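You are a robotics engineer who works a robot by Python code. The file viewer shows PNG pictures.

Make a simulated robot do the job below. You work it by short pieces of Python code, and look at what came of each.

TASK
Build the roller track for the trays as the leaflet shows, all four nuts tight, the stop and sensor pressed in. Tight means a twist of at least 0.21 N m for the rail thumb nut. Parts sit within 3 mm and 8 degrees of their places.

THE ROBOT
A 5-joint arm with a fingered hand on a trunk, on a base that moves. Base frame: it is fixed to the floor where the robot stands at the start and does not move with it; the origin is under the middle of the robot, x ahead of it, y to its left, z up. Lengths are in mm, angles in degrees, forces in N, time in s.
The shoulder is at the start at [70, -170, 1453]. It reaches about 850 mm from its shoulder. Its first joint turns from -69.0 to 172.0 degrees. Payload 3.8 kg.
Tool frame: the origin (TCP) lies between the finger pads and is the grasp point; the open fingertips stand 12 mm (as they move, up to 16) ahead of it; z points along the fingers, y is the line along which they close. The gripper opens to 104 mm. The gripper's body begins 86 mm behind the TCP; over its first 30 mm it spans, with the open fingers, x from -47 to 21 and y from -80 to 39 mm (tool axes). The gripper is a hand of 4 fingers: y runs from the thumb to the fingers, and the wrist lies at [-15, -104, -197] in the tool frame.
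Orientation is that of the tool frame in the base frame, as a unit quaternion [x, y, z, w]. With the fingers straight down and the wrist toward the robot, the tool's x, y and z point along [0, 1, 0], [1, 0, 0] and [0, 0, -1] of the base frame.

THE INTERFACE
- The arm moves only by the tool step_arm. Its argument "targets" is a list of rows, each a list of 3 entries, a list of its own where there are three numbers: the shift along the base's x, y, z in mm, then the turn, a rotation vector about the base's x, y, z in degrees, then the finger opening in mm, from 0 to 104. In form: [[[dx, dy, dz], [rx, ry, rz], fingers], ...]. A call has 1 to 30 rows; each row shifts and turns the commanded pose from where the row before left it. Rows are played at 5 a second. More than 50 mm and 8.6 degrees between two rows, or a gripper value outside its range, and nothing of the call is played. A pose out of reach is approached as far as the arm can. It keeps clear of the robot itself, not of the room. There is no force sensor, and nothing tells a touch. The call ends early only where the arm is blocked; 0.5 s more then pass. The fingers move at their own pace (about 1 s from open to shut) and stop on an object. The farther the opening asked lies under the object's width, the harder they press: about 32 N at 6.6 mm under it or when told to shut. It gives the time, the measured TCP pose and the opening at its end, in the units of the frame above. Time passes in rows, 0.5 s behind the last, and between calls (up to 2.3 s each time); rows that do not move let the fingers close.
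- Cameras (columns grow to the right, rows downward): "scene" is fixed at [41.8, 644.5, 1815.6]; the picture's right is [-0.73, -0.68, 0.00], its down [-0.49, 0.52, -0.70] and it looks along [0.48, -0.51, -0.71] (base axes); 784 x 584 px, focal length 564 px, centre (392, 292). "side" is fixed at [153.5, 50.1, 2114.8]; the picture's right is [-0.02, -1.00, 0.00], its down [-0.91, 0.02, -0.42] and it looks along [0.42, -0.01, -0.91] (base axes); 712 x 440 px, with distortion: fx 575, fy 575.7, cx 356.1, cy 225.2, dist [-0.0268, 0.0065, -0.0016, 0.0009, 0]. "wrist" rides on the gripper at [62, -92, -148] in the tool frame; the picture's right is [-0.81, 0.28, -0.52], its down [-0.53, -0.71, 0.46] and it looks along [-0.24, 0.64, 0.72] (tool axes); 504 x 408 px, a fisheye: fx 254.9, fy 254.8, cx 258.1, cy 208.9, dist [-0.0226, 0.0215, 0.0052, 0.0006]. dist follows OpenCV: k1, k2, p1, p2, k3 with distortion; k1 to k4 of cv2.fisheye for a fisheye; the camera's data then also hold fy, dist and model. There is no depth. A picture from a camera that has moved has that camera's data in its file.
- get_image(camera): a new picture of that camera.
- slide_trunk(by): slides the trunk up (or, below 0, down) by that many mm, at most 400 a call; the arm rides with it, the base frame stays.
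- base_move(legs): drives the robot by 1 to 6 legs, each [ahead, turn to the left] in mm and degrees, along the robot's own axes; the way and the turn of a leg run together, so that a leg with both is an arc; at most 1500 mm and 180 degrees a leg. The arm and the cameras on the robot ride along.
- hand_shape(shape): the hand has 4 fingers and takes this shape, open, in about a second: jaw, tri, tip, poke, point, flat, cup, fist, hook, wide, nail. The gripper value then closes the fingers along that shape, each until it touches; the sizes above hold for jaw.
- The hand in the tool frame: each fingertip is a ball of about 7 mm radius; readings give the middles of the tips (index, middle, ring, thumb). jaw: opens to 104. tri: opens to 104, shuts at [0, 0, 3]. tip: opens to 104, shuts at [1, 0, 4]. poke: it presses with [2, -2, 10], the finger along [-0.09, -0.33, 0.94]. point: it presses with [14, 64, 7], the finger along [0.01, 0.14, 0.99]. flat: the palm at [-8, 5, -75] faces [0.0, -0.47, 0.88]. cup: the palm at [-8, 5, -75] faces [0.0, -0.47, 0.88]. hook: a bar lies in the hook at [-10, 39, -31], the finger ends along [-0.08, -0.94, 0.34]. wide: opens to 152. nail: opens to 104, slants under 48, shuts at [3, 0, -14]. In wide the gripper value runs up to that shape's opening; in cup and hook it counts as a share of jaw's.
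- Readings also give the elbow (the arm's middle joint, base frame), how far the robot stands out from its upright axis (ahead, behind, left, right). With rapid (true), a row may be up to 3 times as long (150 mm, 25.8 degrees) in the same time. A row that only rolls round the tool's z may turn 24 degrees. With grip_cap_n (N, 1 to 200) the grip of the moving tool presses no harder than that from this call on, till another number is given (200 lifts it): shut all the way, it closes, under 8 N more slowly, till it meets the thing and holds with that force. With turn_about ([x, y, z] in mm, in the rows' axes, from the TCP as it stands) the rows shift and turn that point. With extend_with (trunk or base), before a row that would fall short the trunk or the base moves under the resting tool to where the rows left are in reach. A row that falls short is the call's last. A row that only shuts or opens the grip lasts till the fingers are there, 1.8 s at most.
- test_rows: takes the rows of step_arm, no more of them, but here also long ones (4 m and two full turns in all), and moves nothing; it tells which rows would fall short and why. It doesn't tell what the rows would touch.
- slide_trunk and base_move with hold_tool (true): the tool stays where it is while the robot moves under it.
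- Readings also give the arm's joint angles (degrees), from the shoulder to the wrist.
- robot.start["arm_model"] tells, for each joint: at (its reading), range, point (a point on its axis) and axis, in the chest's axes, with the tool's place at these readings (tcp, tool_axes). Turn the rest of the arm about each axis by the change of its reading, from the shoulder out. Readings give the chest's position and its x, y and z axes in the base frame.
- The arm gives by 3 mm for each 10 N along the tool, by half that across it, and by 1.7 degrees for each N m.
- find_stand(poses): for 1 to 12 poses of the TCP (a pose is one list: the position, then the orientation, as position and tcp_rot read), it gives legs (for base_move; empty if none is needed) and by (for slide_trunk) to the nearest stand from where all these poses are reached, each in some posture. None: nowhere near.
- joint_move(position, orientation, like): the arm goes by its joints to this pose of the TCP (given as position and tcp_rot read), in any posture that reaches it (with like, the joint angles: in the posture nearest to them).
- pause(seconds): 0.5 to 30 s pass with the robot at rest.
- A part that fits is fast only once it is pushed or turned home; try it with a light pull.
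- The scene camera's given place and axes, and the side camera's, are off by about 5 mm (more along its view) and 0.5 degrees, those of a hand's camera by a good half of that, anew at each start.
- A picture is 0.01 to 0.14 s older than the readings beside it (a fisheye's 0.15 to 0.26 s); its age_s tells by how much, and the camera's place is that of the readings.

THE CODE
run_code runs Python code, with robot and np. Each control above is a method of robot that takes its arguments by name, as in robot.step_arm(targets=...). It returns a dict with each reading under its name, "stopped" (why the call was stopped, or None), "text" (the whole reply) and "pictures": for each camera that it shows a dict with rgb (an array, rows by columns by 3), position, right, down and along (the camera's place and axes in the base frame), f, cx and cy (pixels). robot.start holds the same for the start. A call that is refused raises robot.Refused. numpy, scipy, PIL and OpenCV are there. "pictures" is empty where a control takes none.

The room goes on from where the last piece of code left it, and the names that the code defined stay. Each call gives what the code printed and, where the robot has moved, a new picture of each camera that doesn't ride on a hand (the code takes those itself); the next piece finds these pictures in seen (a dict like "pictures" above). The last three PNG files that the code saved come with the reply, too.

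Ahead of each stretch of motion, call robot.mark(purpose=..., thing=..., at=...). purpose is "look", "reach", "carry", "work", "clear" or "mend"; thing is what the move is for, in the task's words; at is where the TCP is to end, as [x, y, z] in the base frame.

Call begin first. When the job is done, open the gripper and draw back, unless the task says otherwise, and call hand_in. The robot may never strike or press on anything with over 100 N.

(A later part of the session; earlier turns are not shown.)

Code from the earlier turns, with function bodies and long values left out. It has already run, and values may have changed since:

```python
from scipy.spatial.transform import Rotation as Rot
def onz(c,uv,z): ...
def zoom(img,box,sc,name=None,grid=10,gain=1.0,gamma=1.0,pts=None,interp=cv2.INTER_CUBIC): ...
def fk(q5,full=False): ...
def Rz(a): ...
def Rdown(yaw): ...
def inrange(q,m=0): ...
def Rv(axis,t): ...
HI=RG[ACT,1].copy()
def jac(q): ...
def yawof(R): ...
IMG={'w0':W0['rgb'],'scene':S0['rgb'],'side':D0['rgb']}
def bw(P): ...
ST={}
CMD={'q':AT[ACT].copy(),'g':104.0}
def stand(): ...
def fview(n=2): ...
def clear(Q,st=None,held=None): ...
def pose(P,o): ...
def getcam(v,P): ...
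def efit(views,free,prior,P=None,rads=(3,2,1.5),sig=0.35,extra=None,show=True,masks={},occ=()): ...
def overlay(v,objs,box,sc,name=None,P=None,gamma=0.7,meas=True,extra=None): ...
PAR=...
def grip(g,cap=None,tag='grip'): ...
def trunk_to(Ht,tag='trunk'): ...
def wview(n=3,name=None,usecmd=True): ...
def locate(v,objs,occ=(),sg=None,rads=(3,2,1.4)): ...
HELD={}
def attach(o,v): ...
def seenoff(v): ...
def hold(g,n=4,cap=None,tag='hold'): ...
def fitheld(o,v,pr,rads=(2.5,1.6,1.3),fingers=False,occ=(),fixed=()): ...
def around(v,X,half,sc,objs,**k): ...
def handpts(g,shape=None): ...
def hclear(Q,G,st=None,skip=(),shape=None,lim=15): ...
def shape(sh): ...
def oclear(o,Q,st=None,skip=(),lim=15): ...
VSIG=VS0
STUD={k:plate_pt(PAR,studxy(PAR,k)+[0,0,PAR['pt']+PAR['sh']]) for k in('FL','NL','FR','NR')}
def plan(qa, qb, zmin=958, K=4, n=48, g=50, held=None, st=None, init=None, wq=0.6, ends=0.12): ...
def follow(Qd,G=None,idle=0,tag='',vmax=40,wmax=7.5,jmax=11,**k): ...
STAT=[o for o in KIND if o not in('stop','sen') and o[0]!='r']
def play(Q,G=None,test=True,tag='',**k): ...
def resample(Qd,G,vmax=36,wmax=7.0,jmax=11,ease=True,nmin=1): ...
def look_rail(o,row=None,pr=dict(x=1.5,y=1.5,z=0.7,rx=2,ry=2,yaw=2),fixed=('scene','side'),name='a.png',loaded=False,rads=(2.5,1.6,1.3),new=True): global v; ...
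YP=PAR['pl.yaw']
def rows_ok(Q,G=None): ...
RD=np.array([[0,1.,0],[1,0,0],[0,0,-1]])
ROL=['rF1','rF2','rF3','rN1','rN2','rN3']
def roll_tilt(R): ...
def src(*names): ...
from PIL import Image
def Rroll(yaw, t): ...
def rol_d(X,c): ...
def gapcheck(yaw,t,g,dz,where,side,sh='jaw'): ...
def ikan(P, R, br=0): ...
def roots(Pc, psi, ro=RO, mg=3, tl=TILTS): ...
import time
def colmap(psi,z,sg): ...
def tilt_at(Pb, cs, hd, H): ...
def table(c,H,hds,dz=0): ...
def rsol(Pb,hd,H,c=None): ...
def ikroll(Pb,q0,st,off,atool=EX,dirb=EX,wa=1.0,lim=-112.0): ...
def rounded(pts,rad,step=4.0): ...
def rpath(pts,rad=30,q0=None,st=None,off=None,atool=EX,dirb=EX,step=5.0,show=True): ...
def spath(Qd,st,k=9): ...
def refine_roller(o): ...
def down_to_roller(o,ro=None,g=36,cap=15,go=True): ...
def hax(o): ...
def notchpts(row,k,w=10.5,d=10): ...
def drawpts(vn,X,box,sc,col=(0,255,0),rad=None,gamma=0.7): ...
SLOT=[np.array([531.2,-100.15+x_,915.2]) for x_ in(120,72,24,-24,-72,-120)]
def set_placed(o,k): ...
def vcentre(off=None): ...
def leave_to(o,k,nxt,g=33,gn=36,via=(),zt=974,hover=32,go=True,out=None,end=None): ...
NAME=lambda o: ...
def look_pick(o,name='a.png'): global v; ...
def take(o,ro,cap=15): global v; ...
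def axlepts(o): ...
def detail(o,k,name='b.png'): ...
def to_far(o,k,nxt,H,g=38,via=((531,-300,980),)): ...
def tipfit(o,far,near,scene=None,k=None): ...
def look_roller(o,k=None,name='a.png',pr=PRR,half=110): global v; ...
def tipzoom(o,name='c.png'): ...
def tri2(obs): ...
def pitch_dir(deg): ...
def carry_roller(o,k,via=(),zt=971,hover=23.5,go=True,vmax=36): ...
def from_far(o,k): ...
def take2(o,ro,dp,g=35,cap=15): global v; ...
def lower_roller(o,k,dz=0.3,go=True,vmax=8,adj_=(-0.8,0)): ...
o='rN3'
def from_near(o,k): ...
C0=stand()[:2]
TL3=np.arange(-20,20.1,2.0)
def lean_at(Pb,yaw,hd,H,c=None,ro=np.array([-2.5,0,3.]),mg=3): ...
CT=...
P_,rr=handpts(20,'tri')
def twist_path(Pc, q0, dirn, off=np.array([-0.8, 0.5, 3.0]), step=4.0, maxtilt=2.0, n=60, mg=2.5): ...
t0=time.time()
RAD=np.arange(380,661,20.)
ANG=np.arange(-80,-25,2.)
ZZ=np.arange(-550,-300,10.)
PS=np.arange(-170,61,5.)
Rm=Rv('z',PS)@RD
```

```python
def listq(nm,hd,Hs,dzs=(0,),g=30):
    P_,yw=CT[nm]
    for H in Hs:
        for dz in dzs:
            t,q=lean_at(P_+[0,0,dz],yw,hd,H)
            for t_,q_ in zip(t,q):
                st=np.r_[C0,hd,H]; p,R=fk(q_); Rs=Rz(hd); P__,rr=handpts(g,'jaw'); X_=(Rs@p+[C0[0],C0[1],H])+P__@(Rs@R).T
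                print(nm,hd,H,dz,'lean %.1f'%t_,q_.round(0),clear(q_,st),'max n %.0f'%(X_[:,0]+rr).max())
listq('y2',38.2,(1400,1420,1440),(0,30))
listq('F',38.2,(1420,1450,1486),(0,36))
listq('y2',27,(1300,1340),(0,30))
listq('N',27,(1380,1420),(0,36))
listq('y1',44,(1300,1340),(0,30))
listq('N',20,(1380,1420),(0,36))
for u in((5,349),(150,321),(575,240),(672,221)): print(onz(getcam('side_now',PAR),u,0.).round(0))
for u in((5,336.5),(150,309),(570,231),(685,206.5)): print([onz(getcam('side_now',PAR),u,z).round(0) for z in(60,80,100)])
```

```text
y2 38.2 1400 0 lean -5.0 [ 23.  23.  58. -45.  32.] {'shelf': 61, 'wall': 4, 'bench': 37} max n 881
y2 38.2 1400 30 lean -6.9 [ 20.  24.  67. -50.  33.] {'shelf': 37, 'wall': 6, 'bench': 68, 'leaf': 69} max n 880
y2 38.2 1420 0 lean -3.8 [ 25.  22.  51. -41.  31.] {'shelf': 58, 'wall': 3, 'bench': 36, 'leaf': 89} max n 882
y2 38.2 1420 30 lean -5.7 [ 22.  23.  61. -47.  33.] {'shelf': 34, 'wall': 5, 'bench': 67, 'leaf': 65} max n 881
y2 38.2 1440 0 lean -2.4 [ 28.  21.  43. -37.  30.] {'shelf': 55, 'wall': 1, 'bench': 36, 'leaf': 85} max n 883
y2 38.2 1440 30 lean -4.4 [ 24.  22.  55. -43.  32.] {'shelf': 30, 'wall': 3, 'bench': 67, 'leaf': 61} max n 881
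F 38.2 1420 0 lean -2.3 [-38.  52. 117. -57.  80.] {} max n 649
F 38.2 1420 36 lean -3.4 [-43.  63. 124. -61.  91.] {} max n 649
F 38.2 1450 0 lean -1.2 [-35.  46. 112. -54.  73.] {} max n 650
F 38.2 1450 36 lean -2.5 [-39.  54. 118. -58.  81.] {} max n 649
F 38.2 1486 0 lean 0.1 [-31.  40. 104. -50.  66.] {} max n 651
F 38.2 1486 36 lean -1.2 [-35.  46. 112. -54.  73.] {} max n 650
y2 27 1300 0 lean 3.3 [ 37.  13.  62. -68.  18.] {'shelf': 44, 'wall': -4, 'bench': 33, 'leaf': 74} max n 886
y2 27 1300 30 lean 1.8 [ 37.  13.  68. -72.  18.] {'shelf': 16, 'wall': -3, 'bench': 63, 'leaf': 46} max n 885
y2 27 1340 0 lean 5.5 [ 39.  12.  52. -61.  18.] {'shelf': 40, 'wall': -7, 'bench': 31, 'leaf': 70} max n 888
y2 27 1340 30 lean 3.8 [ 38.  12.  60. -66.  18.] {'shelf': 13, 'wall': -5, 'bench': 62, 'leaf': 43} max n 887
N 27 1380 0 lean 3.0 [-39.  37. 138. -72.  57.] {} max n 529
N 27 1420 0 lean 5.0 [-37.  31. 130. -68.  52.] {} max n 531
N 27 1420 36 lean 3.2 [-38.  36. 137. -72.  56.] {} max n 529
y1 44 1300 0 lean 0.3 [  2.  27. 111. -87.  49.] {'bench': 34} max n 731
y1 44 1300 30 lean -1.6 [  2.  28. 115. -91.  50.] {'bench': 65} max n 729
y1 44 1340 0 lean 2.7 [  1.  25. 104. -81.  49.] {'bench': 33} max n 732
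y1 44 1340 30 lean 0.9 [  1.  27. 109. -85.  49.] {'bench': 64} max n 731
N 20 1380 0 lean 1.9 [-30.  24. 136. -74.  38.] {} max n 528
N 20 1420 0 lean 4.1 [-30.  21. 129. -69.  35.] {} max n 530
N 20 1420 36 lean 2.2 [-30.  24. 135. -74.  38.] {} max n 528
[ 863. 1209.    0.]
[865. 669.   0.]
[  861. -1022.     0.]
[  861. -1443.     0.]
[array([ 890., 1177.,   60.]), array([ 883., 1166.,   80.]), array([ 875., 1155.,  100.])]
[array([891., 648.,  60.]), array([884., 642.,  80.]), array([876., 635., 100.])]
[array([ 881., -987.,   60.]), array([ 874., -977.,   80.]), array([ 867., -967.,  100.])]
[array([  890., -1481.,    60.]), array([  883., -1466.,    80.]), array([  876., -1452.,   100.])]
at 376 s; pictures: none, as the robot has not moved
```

```python
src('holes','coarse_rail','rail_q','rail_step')
def smooth(Q,k=9,it=2):
    Q=np.array(Q,float)
    for _ in range(it):
        P_=np.vstack([2*Q[:1]-Q[k:0:-1],Q,2*Q[-1:]-Q[-2:-k-2:-1]]); ker=np.hanning(2*k+3)[1:-1]; ker/=ker.sum()
        Q=np.stack([np.convolve(P_[:,i],ker,'valid') for i in range(Q.shape[1])],1)
    return Q
CO=np.array([-0.5,0,3.3])     # middle of the pinch in 'tri'
set_placed('rN3',4); PAR['rN3.x']=530.2
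HY=1446.
def ydir(yaw): return Rz(yaw)@np.array([0,1.,0])
st2=np.r_[stand()[:3],HY]; Y2=np.r_[PAR['y2.x'],PAR['y2.y'],PAR['zb']+8.2]
qh,e1,e2=ikroll(Y2+[0,0,26],[24,22,55,-43,32],st2,CO,dirb=ydir(3.96)); print(qh.round(1),e1,e2,clear(qh,st2))
qm,e1,e2=ikroll(np.array([745,35,925.]),qh,st2,CO,dirb=ydir(-4)); print(qm.round(1),e1,e2,clear(qm,st2),clear(qm,stand()))
Q1=rpath([vcentre()+[0,0,46]],step=4); Q2=plan(Q1[-1],qm,zmin=955,g=34,ends=0.25); Qd=np.vstack([Q1[:6],smooth(np.vstack([Q1[6:],Q2[1:]]),3,1)])
spath(Qd,stand(),12); print(clear(Qd),hclear(Qd[:8],31),hclear(Qd[8:],34,lim=20),hclear(qm[None],104,st2,shape='tri',lim=40))
Q,G=resample(Qd,np.full(len(Qd),31.),vmax=40); print(len(Q),rows_ok(Q))
```

```text
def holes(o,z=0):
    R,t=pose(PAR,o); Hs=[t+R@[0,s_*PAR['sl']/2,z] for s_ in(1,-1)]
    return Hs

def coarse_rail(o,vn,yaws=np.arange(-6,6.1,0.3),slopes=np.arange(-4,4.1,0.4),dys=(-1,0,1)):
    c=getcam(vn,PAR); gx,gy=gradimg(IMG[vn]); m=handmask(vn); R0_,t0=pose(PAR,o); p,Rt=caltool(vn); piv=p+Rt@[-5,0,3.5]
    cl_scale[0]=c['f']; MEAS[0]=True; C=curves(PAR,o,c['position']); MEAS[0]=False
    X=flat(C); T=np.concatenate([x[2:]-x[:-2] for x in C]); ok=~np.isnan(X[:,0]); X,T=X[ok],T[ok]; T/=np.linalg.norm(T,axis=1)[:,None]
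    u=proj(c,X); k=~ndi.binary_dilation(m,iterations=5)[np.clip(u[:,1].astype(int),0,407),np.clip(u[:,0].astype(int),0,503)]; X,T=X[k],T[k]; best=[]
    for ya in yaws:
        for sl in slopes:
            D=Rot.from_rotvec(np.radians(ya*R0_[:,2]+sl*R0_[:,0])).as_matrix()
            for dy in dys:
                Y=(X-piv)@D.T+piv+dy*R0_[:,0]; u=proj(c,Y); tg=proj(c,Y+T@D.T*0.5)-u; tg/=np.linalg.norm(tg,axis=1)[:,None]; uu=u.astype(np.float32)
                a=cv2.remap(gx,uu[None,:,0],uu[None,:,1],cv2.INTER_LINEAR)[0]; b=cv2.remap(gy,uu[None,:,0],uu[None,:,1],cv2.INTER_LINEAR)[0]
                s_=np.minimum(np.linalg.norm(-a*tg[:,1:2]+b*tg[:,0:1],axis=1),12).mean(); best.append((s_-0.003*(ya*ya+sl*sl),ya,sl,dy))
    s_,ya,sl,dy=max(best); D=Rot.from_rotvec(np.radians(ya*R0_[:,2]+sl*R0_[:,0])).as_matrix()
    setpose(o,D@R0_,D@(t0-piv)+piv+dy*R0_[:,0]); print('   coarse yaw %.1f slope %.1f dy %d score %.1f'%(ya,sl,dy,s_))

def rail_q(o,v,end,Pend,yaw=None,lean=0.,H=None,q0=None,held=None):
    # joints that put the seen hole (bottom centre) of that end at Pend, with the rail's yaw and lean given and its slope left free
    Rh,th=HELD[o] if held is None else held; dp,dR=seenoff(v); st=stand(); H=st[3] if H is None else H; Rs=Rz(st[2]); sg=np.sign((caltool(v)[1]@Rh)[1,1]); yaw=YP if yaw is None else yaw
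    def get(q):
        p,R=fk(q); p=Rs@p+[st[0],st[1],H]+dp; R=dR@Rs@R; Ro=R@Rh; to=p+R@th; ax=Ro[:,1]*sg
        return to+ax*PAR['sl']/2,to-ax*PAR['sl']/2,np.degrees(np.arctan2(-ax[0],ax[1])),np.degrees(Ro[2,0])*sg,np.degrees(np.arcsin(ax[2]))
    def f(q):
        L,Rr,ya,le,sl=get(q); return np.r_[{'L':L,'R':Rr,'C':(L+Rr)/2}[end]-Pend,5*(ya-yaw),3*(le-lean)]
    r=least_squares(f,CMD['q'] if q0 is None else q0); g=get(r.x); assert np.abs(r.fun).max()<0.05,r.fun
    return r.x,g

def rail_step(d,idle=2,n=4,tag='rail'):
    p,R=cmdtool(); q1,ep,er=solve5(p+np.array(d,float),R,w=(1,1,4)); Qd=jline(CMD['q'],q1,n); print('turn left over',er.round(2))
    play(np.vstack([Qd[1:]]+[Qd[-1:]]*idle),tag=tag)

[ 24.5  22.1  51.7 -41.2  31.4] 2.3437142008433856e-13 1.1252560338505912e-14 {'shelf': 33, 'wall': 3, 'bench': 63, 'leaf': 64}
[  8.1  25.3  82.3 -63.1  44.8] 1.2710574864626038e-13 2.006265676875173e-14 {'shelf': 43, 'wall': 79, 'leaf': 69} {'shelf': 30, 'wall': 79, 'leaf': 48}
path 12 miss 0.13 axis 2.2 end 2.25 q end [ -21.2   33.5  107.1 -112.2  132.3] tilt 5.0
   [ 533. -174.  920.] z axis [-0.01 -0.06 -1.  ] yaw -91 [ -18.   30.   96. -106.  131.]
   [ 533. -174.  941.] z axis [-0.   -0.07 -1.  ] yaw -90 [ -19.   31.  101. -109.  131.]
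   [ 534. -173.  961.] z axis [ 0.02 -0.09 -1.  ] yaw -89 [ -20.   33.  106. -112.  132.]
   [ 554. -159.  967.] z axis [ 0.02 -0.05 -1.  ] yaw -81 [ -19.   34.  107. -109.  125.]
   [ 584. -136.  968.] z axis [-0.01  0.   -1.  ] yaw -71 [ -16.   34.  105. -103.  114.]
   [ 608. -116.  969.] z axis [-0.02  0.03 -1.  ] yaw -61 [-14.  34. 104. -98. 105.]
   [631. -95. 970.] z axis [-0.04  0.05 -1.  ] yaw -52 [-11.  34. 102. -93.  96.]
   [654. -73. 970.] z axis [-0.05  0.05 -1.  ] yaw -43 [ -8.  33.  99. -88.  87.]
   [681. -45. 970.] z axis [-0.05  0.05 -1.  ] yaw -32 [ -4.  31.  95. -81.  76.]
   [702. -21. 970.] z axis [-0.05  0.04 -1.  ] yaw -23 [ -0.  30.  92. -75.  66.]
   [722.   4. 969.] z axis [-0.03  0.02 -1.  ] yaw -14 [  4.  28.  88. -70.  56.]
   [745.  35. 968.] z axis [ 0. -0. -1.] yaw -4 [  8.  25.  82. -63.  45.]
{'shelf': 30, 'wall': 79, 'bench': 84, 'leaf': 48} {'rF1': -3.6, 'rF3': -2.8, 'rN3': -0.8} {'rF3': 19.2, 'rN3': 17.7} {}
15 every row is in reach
at 376 s; pictures: scene, side
```

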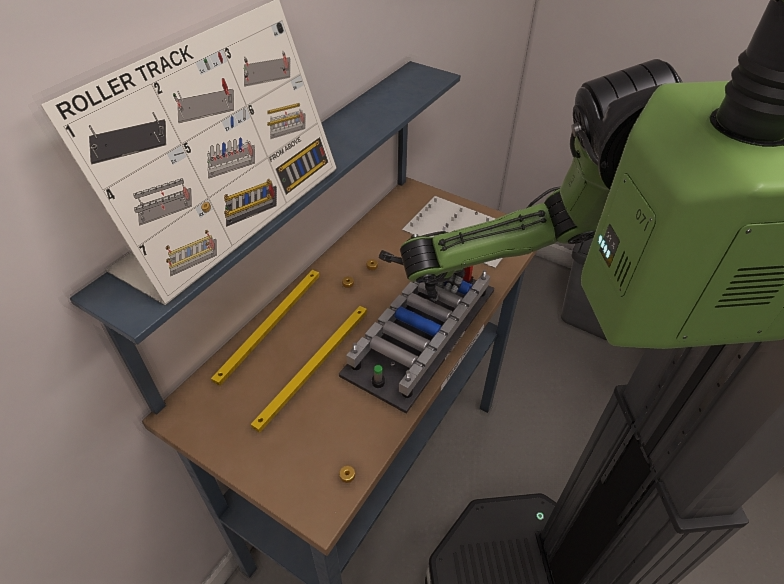

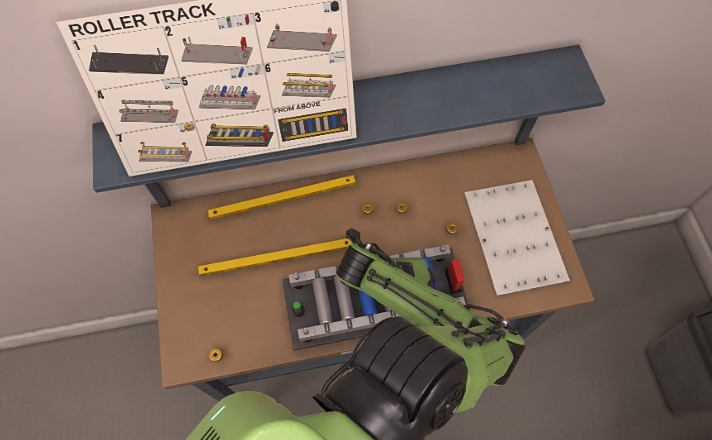

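```python
robot.mark(purpose='clear',thing='grey roller',at=bw(vcentre()+[3,0,50]).round(0).tolist()); grip(31)
robot.mark(purpose='reach',thing='yellow cap rail',at=bw(Y2+[0,0,3.3]).round(0).tolist())
Qa,Ga=resample(Qd,np.full(len(Qd),31.),vmax=38); print(np.array([ (Rz(stand()[2])@fk(q)[0]+[*stand()[:2],stand()[3]]).round(0) for q in Qa[:5]]))
G=np.r_[np.full(12,31.),np.linspace(31,60,len(Qd)-12)]
follow(Qd,G,tag='to y2',vmax=38); STAT.append('rN3')
fview(); Image.fromarray(np.hstack([around('scene_now',SLOT[3],70,5,ROL,meas=False),around('side_now',SLOT[3],70,5,ROL,meas=False)])).save('b.png')
```

```text
t 377.4 stand [  93.    34.6   38.2 1485.9] tcp [ 532.2 -173.6  922.8] yaw -91.0 grip 30.6 | r-c [-0.6  0.4  2.5] dq [-0.2  0.1  0.4 -0.3  0.3] flex -0.2
tips [[6.0, 21.2, 3.6], [-10.8, 19.7, 1.6], [-27.1, 20.7, -0.2], [-0.2, -21.9, 3.3]]
[[ 533. -174.  939.]
 [ 540. -169.  966.]
 [ 558. -156.  967.]
 [ 577. -142.  968.]
 [ 595. -128.  969.]]
t 380.6 stand [  93.    34.6   38.2 1485.9] tcp [744.6  35.8 969.4] yaw -4.2 grip 58.1 | r-c [-0.4  0.3  1.2] dq [-0.  -0.   0.2  0.   0.2] flex 0.0
at 381 s; pictures: scene, side, b.png
```

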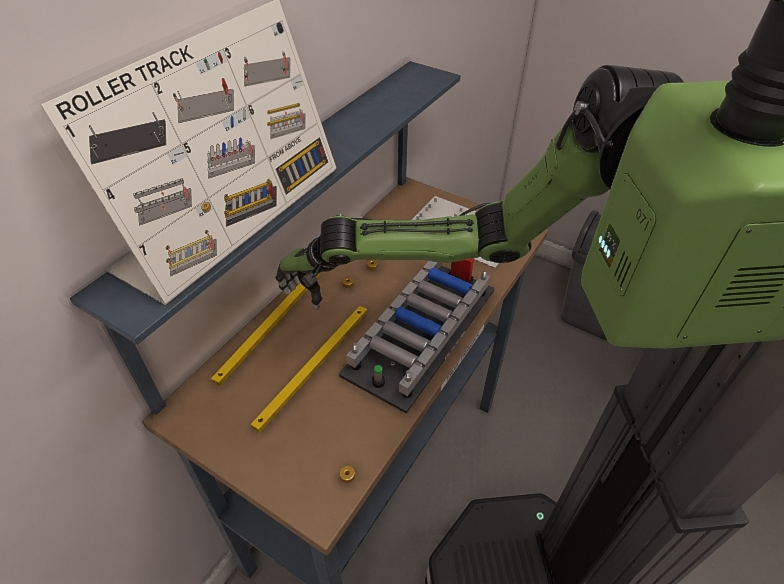

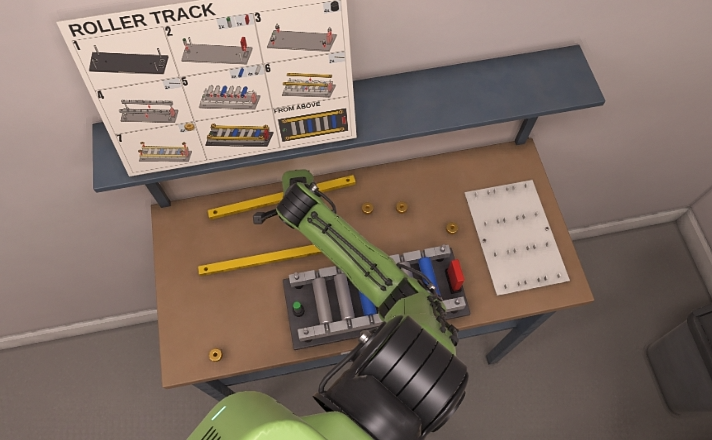

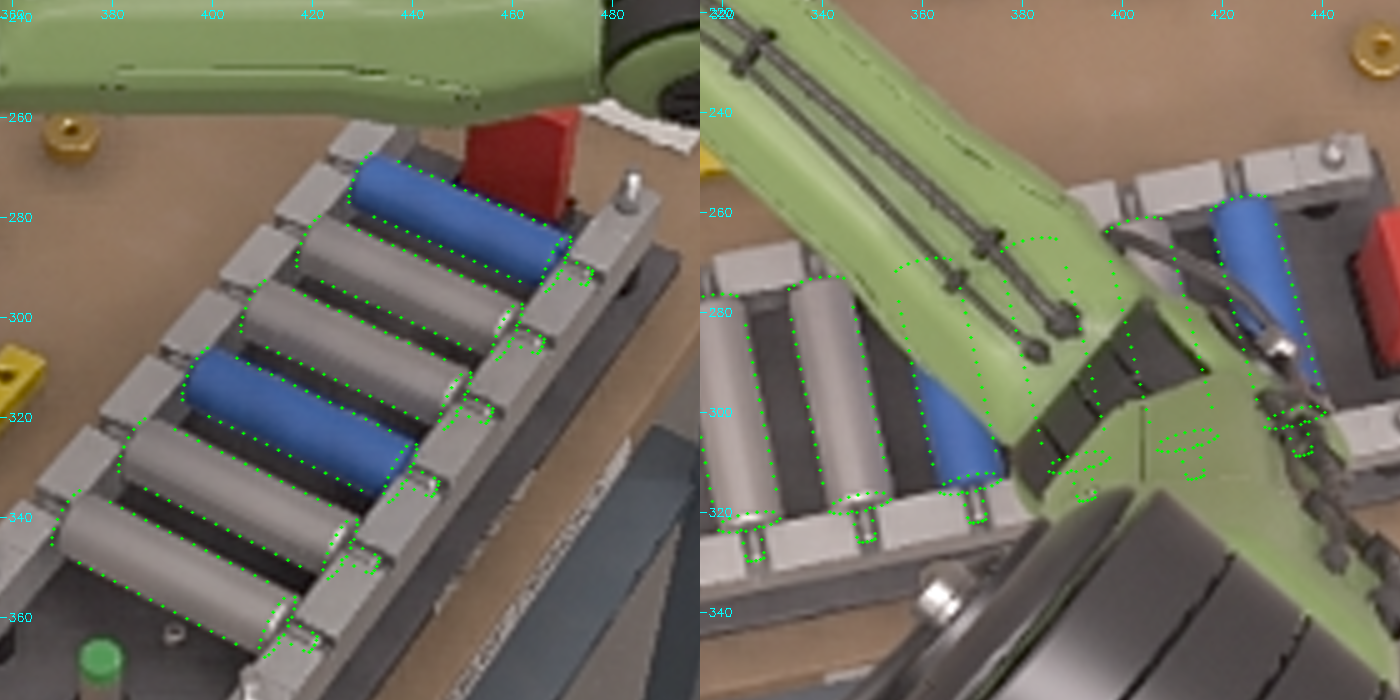

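```python
shape('tri'); trunk_to(HY+0.6)
Qd=rpath([Y2+[-28,-6,40],Y2+[-2,0,27]],off=CO,dirb=ydir(3.96),step=3)
n=len(Qd); Qd2=[]; q=CMD['q']; X_=rounded([vcentre(CO),Y2+[-28,-6,40],Y2+[-2,0,27]],25,3)
for i,P_ in enumerate(X_):
    q,e1,e2=ikroll(P_,q,stand(),CO,dirb=ydir(-4+7.96*i/(len(X_)-1))); Qd2.append(q)
Qd=np.array(Qd2); Q,G=resample(Qd,np.full(len(Qd),31.),vmax=18); print(len(Q),clear(Qd),rows_ok(Q,np.full(len(Q),31.)))
play(np.vstack([Q,Q[-1:],Q[-1:]]),31,tag='hover y2'); print(ST['fingertips'])
STAT.remove('y2'); v=wview(); fview(); locate(v,STAT+['y2'],sg=VSIG*2,rads=(4,3,2,1.4))
overlay(v,STAT+['y2'],(0,0,504,408),2,name='a.png',meas=False);
```

```text
tri 96.0 [[8.7, 57.5, 3.5], [-9.2, 59.1, 4.5], [-25.1, -7.3, -52.9], [0.1, -58.7, 2.6]]
t 382.7 stand [  93.    34.6   38.2 1446. ] tcp [744.7  37.  928.7] yaw -4.1 grip 96.1 | r-c [-0.4  1.5  0.4] dq [ 0.1 -0.2 -0.6  0.8  0.1] flex 0.2
path 30 miss 0.00 axis 0.0 end 0.00 q end [ 23.9  22.1  52.8 -41.8  31.6] tilt 4.1
7 {'shelf': 25, 'wall': 5, 'bench': 64, 'leaf': 56} every row is in reach
t 385.6 stand [  92.9   34.6   38.2 1446. ] tcp [821.5  69.7 901. ] yaw 3.9 grip 30.6 | r-c [-0.7  1.4  0.6] dq [ 0.1 -0.1 -1.2  1.5  0.3] flex 0.5
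[[8.3, 22.4, 4.4], [-8.3, 22.4, 3.2], [-24.9, -6.6, -55.4], [-1.3, -23.4, 3.5]]
w138 n {'n2': 13, 'y1': 8, 'y2': 98} 
   seen tcp [822.47  69.27 900.95] seen-cmd [0.23 1.05 0.52] [ 0.3  -0.09 -0.07] sd [0.39 0.47 0.18 0.11 0.08 0.04]
at 386 s; pictures: scene, side, a.png
```

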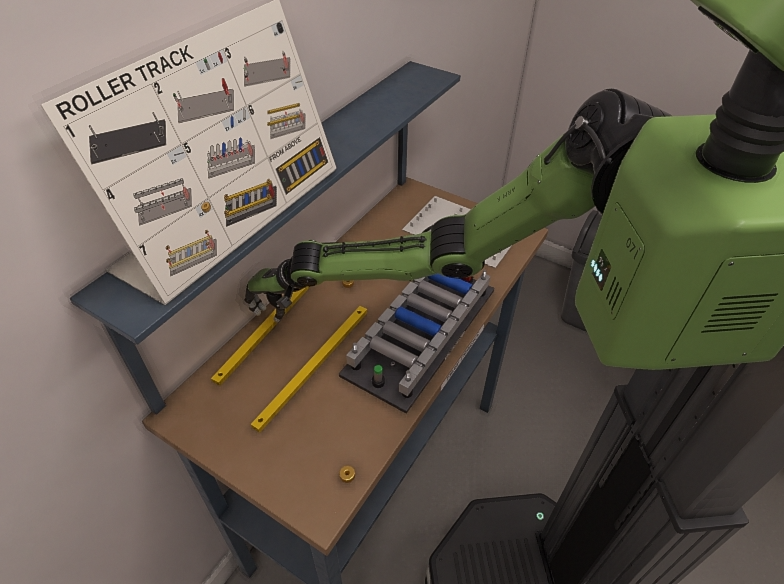

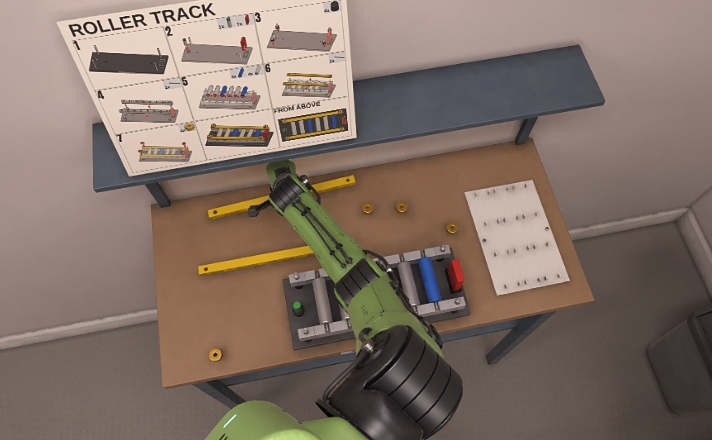

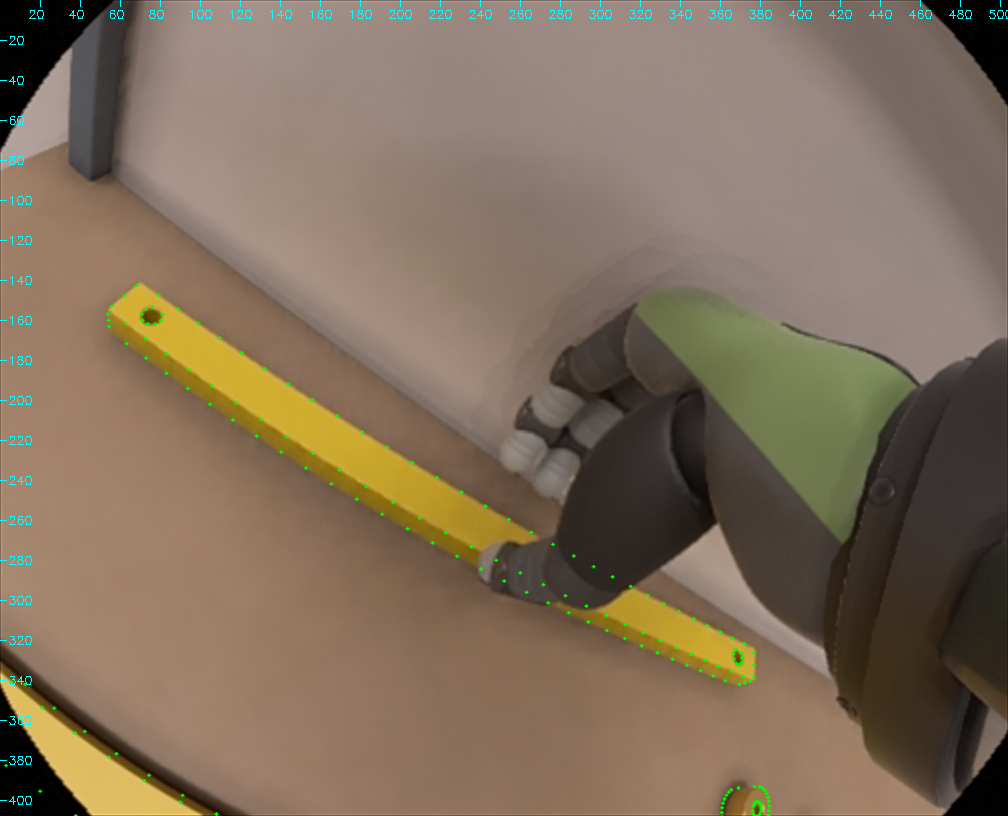

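```python
def take_cap(o,zc=8.5,g=31,cap=20):
    global v
    ks=[o+'.x',o+'.y',o+'.yaw']; efit({v:[o]},ks,dict(zip(ks,(1.0,1.0,0.3))),rads=(2.5,1.6,1.3))
    dp,dR=seenoff(v); Ro,to=pose(PAR,o); T_=np.r_[to[:2],PAR['zb']+zc]-dp
    Qd=rpath([T_],off=CO,dirb=dR.T@ydir(PAR[o+'.yaw']),step=2.5); print(hclear(Qd,g,stand()+np.r_[dp[:2],0,dp[2]],lim=8))
    Q,G=resample(Qd,np.full(len(Qd),g),vmax=11); Q=np.vstack([Q,Q[-1:]]); G=np.r_[G,g-5]; ok=rows_ok(Q,G); print(len(Q),ok); assert ok.startswith('every')
    play(Q,G,tag='down to '+o,grip_cap_n=cap); grip(0,cap); hold(0,1)
    v=wview(); locate(v,STAT+[o],sg=VSIG*2); fitheld(o,v,dict(x=1.5,y=1,z=0.2,yaw=0.5),fingers=True); attach(o,v)
    overlay(v,STAT+[o],(0,0,504,408),2,name='a.png',meas=False); zoom(IMG[v],(220,190,320,310),8,name='b.png',gamma=0.7)
take_cap('y2')
```

```text
fit n=98 med|r|=0.14 y2.x=824.53(0.05) y2.y=67.74(0.13) y2.yaw=3.97(0.02)
path 11 miss 0.00 axis 0.0 end 0.00 q end [ 28.7  21.   40.2 -35.4  29.5] tilt 2.1
{'y2': 4.9, 'bench': -0.3}
5 every row is in reach
t 387.3 stand [  92.9   34.6   38.2 1446. ] tcp [823.2  66.4 874.9] yaw 4.1 grip 23.8 | r-c [-1.  -0.8  1.7] dq [-0.6  0.1  0.5  0.5  0.3] flex 1.1
t 388.2 stand [  92.9   34.6   38.2 1446. ] tcp [825.2  68.8 874.2] yaw 4.1 grip 13.6 | r-c [1.1 1.6 1. ] dq [ 0.1 -0.1 -0.5  0.5  0.1] flex 0.1
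tips [[8.2, 12.9, 3.8], [-9.4, 12.9, 4.7], [-25.5, -6.8, -56.6], [0.6, -16.9, 2.7]]
t 388.8 stand [  92.9   34.6   38.2 1446. ] tcp [825.4  68.9 874. ] yaw 4.2 grip 12.4 | r-c [1.2 1.7 0.8] dq [ 0.1 -0.1 -0.4  0.6  0. ] flex -0.1
tips [[8.0, 13.4, 3.9], [-9.4, 12.9, 4.7], [-25.0, -7.3, -62.8], [0.6, -16.3, 3.0]]
w139 n {'n2': 6, 'y2': 95} 
   seen tcp [824.93  68.52 874.1 ] seen-cmd [0.79 1.32 0.88] [ 0.05 -0.17  0.32] sd [0.62 0.47 0.18 0.12 0.12 0.04]
fit n=94 med|r|=0.15 y2.x=824.53(0.08) y2.y=67.69(0.15) y2.z=0.00(0.11) y2.yaw=3.95(0.02)
held y2 origin in tool [-0.74 -0.95 12.13] axis z in tool [ -0.25   2.28 -57.25] x-axis angle 90.40
at 389 s; pictures: scene, side, a.png, b.png
```

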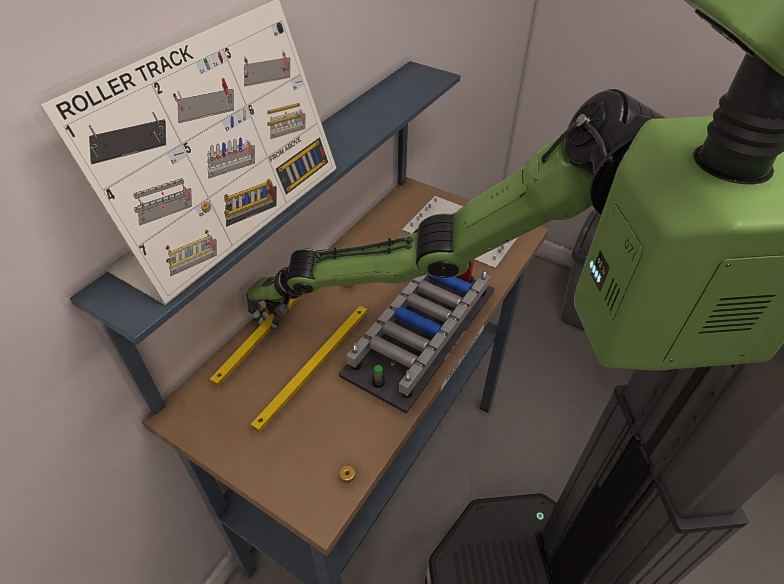

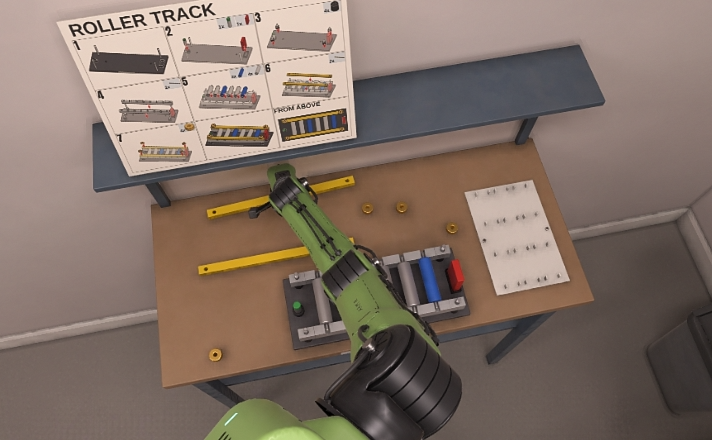

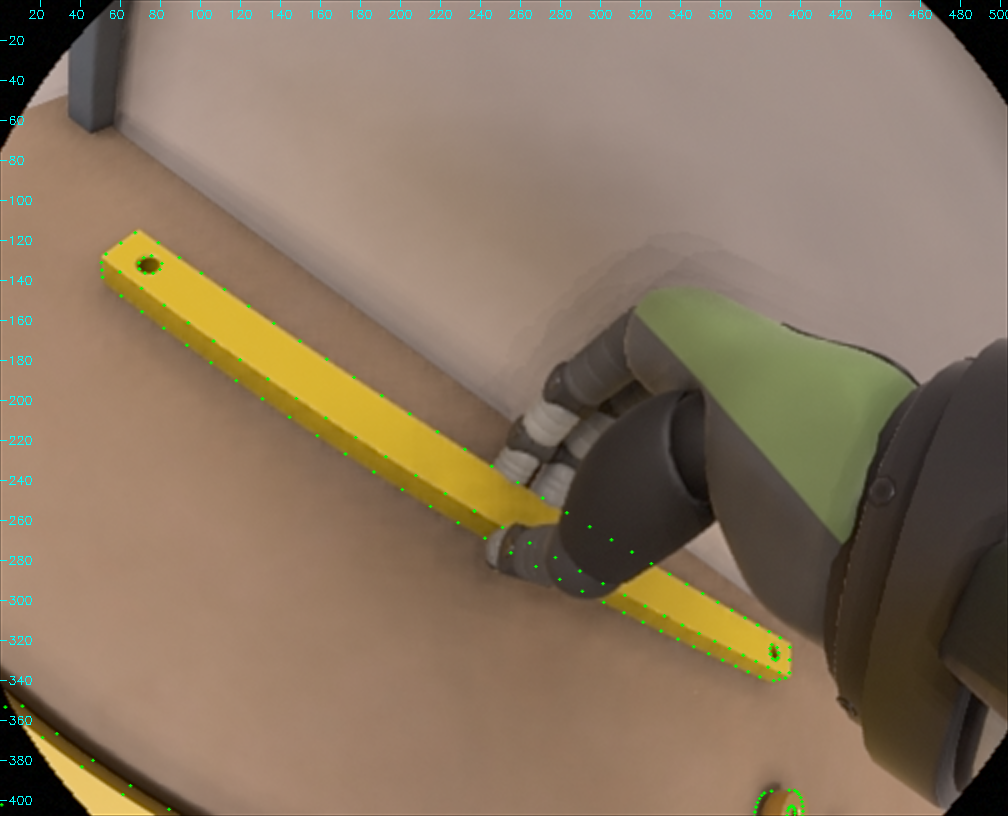

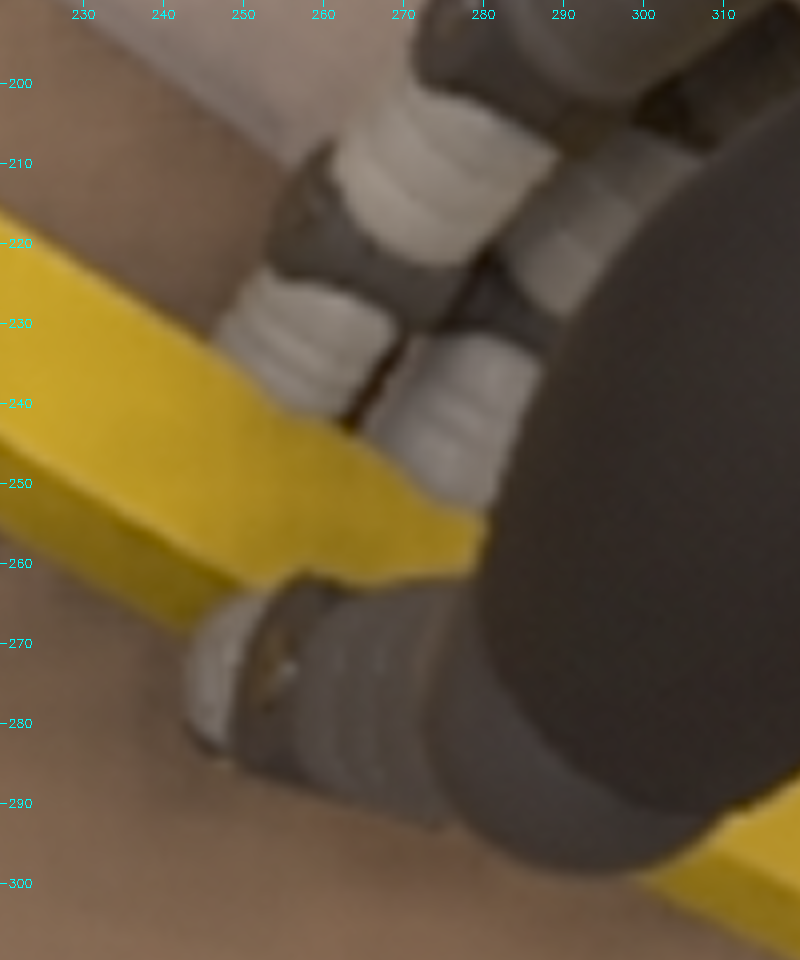

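```python
o='y2'
def cax(o): a=HELD[o][0][:,1]; return a*np.sign(a[0])
def cpath(o,pts,yaws,rad=30,slope=0.,q0=None,st=None,step=4.):
    st=stand() if st is None else np.array(st,float); q=CMD['q'].copy() if q0 is None else np.array(q0,float); off=HELD[o][1]; a=cax(o)
    p,R=fk(q); Rs=Rz(st[2]); P0=Rs@(p+R@off)+[st[0],st[1],st[3]]; d0=Rs@R@a; X_=rounded([P0]+list(pts),rad,step); Q=[q]; E=[]
    d1=Rz(yaws)@np.array([0,np.cos(np.radians(slope)),np.sin(np.radians(slope))])
    for i,P_ in enumerate(X_[1:]):
        w=(i+1)/(len(X_)-1); d=d0*(1-w)+d1*w; q,e1,e2=ikroll(P_,q,st,off,a,d/np.linalg.norm(d)); Q.append(q); E.append((e1,e2,roll_tilt(Rs@fk(q)[1])))
    E=np.array(E); print('path',len(Q),'miss %.2f axis %.1f lean %.1f..%.1f end %.1f'%(E[:,0].max(),E[:,1].max(),E[:,2].min(),E[:,2].max(),E[-1,2]),'q end',q.round(1)); return np.array(Q)
CF=np.r_[(STUD['FL'][:2]+STUD['FR'][:2])/2,920.1]; CN=np.r_[(STUD['NL'][:2]+STUD['NR'][:2])/2,920.1]
robot.mark(purpose='carry',thing='yellow cap rail',at=bw(CF+[0,0,12]).round(0).tolist())
P0=vcentre(HELD[o][1]); Qd=cpath(o,[P0+[-1,0,14],P0+[-22,-8,30]],3.6,rad=10,step=2); print(clear(Qd),oclear(o,Qd[8:],lim=20))
follow(Qd,0,idle=1,tag='lift',vmax=12); print(ST['fingertips'])
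hs=look_rail(o,fixed=('scene','side')); print(np.array(hs).round(1))
```

```text
path 21 miss 0.00 axis 0.0 lean -4.3..-2.3 end -4.3 q end [ 18.2  22.9  61.8 -45.5  33.7]
{'shelf': 37, 'wall': 1, 'bench': 36, 'leaf': 68} {'bench': 14.0}
t 390.2 stand [  92.9   34.6   38.2 1446. ] tcp [801.6  59.7 903.3] yaw 3.8 grip 11.7 | r-c [-0.1  0.6  0.1] dq [ 0.  -0.  -0.1  0.2  0.3] flex -0.3
[[8.0, 13.4, 3.9], [-7.8, 12.8, 4.5], [-24.7, -4.9, -66.4], [0.6, -16.3, 3.0]]
w140 n {'n2': 33, 'n3': 10, 'y1': 3} 
   seen tcp [802.54  59.43 902.87] seen-cmd [ 0.86  0.26 -0.36] [ 0.02 -0.02  0.02] sd [0.42 0.52 0.37 0.07 0.06 0.07]
   coarse yaw 0.3 slope 0.4 dy 0 score 11.9
fit n=96 med|r|=0.09 y2.x=801.93(0.14) y2.y=59.63(0.49) y2.z=28.74(0.19) y2.rx=-0.06(0.16) y2.ry=-0.90(0.34) y2.yaw=3.76(0.11)
fit n=169 med|r|=0.16 y2.x=801.99(0.11) y2.y=60.72(0.16) y2.z=28.60(0.12) y2.rx=-0.35(0.07) y2.ry=-1.05(0.33) y2.yaw=3.55(0.05)
   n {'w140': 96, 'scene_now': 26, 'side_now': 47}
held y2 origin in tool [ 1.39 -1.39 12.25] axis z in tool [  0.17   3.31 -57.2 ] x-axis angle 90.47
   moved in hand [-0.4  2.1 -1.4] [-0.8  2.1  1.1] lean 1.0 give 0.1 flex -0.3
[[ 791.8  225.5  889.3]
 [ 812.2 -104.   891.7]]
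at 390 s; pictures: scene, side, a.png
```

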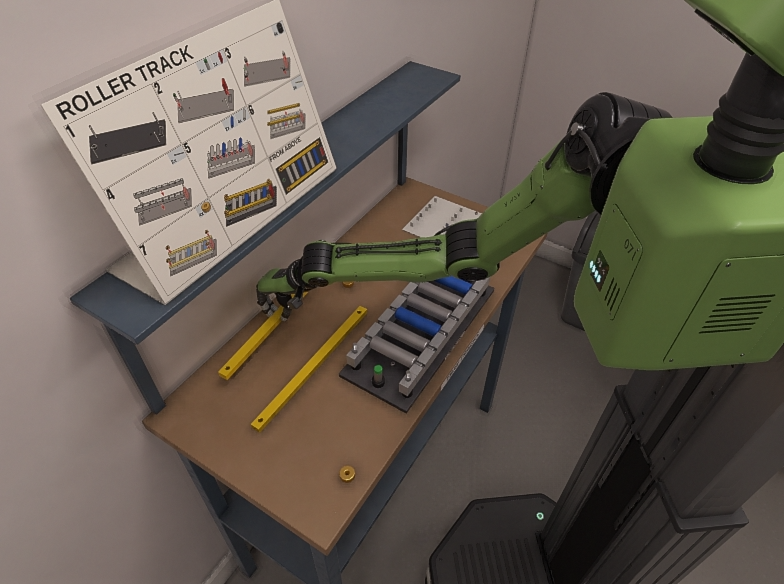

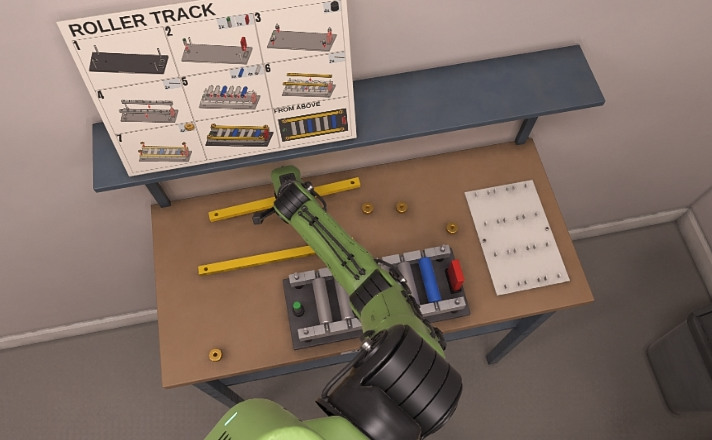

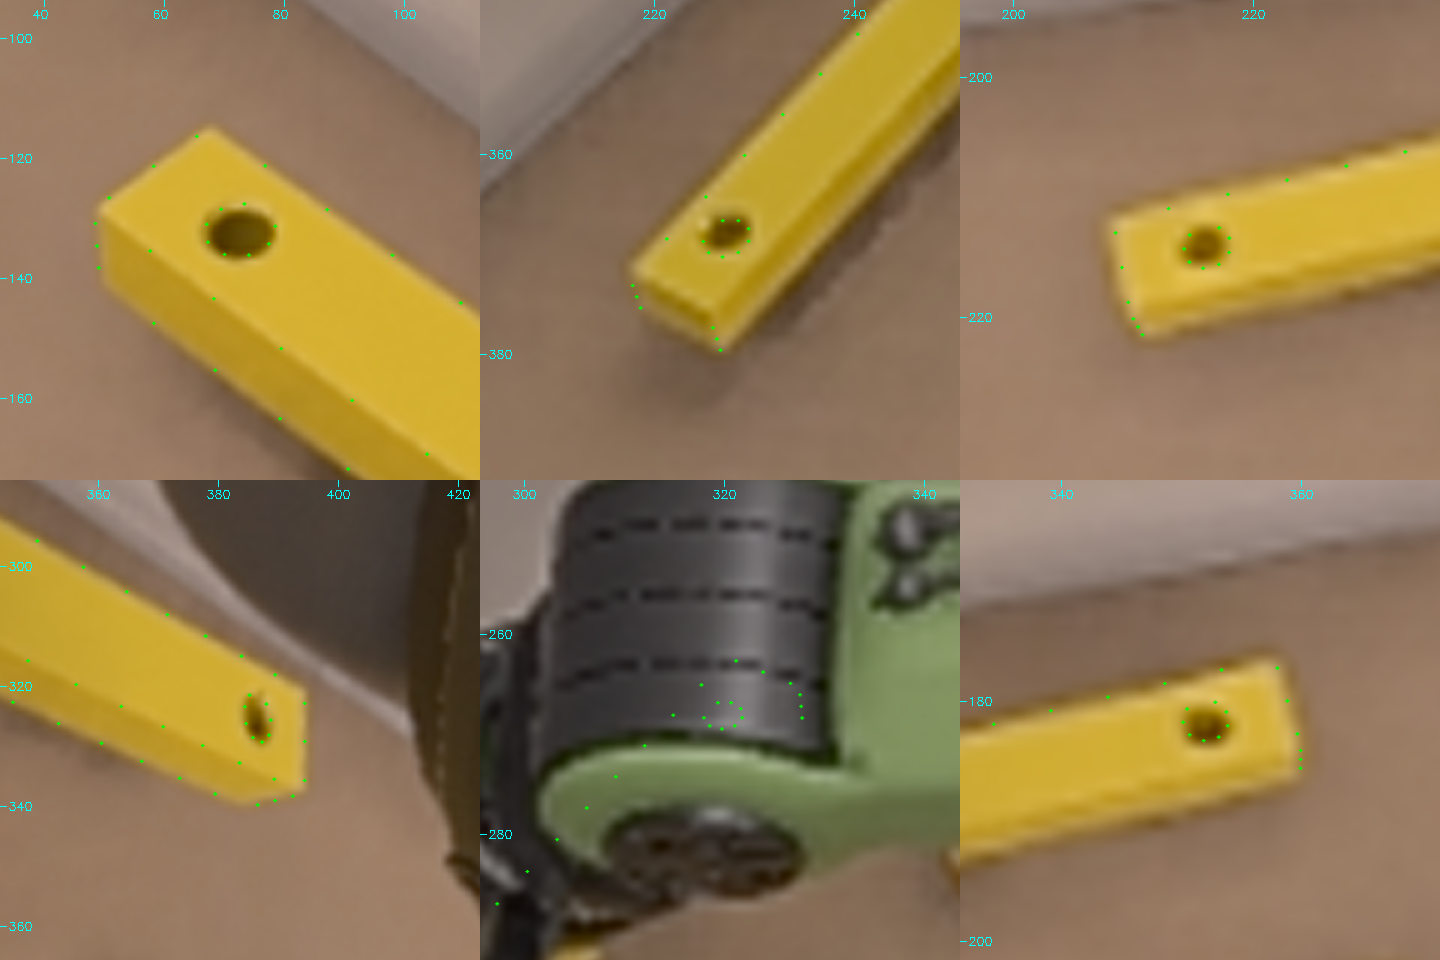

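```python
Qd=cpath(o,[[720,10,935],[640,-62,970],np.r_[CF[:2],970],np.r_[CF[:2]-[0.5,1.2],956]],YP,rad=[60,40,12],slope=-1.2)
print(clear(Qd),oclear(o,Qd,lim=20),hclear(Qd,12,skip=(o,),lim=15)); spath(Qd,stand(),7)
Q,G=resample(Qd,np.zeros(len(Qd)),vmax=28); ok=rows_ok(Q); print(len(Q),ok)
if ok.startswith('every') and clear(Qd).get('shelf',99)>20:
    follow(Qd,0,idle=2,tag='carry cap',vmax=28); print(ST['fingertips']); hs=look_rail(o,'F')
```

```text
path 73 miss 0.00 axis 0.0 lean -7.6..-2.6 end -2.6 q end [-39.9  55.7 119.1 -58.2  82.5]
{'shelf': 37, 'wall': 26, 'bench': 67, 'leaf': 68} {'stFL': 7.6, 'stFR': 14.5} {}
   [802.  59. 903.] z axis [ 0.08  0.   -1.  ] yaw 4 [ 18.  23.  62. -45.  34.]
   [764.  36. 923.] z axis [ 0.1  -0.   -0.99] yaw 3 [  8.  26.  79. -52.  39.]
   [728.  11. 942.] z axis [ 0.12 -0.   -0.99] yaw 3 [ -2.  30.  92. -57.  46.]
   [692. -16. 959.] z axis [ 0.13 -0.01 -0.99] yaw 2 [-11.  35. 103. -59.  53.]
   [658. -47. 974.] z axis [ 0.13 -0.01 -0.99] yaw 2 [-21.  43. 112. -61.  63.]
   [623. -78. 982.] z axis [ 0.1  -0.01 -0.99] yaw 1 [-32.  52. 118. -61.  75.]
   [ 593. -103.  968.] z axis [ 0.05 -0.02 -1.  ] yaw 0 [-40.  56. 119. -58.  82.]
12 every row is in reach
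t 393.1 stand [  92.9   34.6   38.2 1446. ] tcp [ 593.4 -101.4  968.8] yaw 0.3 grip 11.7 | r-c [0.1 1.4 0.5] dq [ 0.2 -0.3 -0.1  0.2 -0.1] flex 0.0
[[8.0, 13.4, 3.9], [-7.8, 12.8, 4.5], [-24.7, -4.9, -66.4], [0.6, -16.3, 3.0]]
w141 n {'plate': 9, 'sock': 29, 'stFL': 6, 'stFR': 5, 'n2': 12, 'y1': 52, 'sen': 33, 'stop': 31, 'sp2': 8, 'g1': 40, 'g2': 7, 'rF1': 28, 'rN1': 37, 'rF2': 39, 'rN2': 37, 'rF3': 33, 'rN3': 34} 
   seen tcp [ 593.27 -100.61  969.48] seen-cmd [0.   2.2  1.15] [ 0.28 -0.02 -0.14] sd [0.12 0.12 0.09 0.03 0.03 0.01]
   coarse yaw -0.0 slope -0.0 dy 0 score 11.5
fit n=97 med|r|=0.12 y2.x=592.62(0.16) y2.y=-99.77(0.49) y2.z=94.74(0.22) y2.rx=-0.80(0.17) y2.ry=1.09(0.34) y2.yaw=-0.10(0.11)
fit n=164 med|r|=0.13 y2.x=592.52(0.11) y2.y=-100.58(0.14) y2.z=94.84(0.13) y2.rx=-0.62(0.05) y2.ry=1.20(0.34) y2.yaw=0.02(0.04)
   n {'w141': 94, 'scene_now': 34, 'side_now': 36}
held y2 origin in tool [ 0.19 -1.33 12.65] axis z in tool [ -0.12   3.83 -57.17] x-axis angle 90.23
   moved in hand [-0.6 -1.2  0.5] [ 0.7 -1.2 -1.2] lean -1.2 give 0.5 flex 0.0
   L hole - stud [-0.65 -0.15 10.15]  R hole - stud [-0.17 -0.13 13.73]
at 393 s; pictures: scene, side, a.png
```

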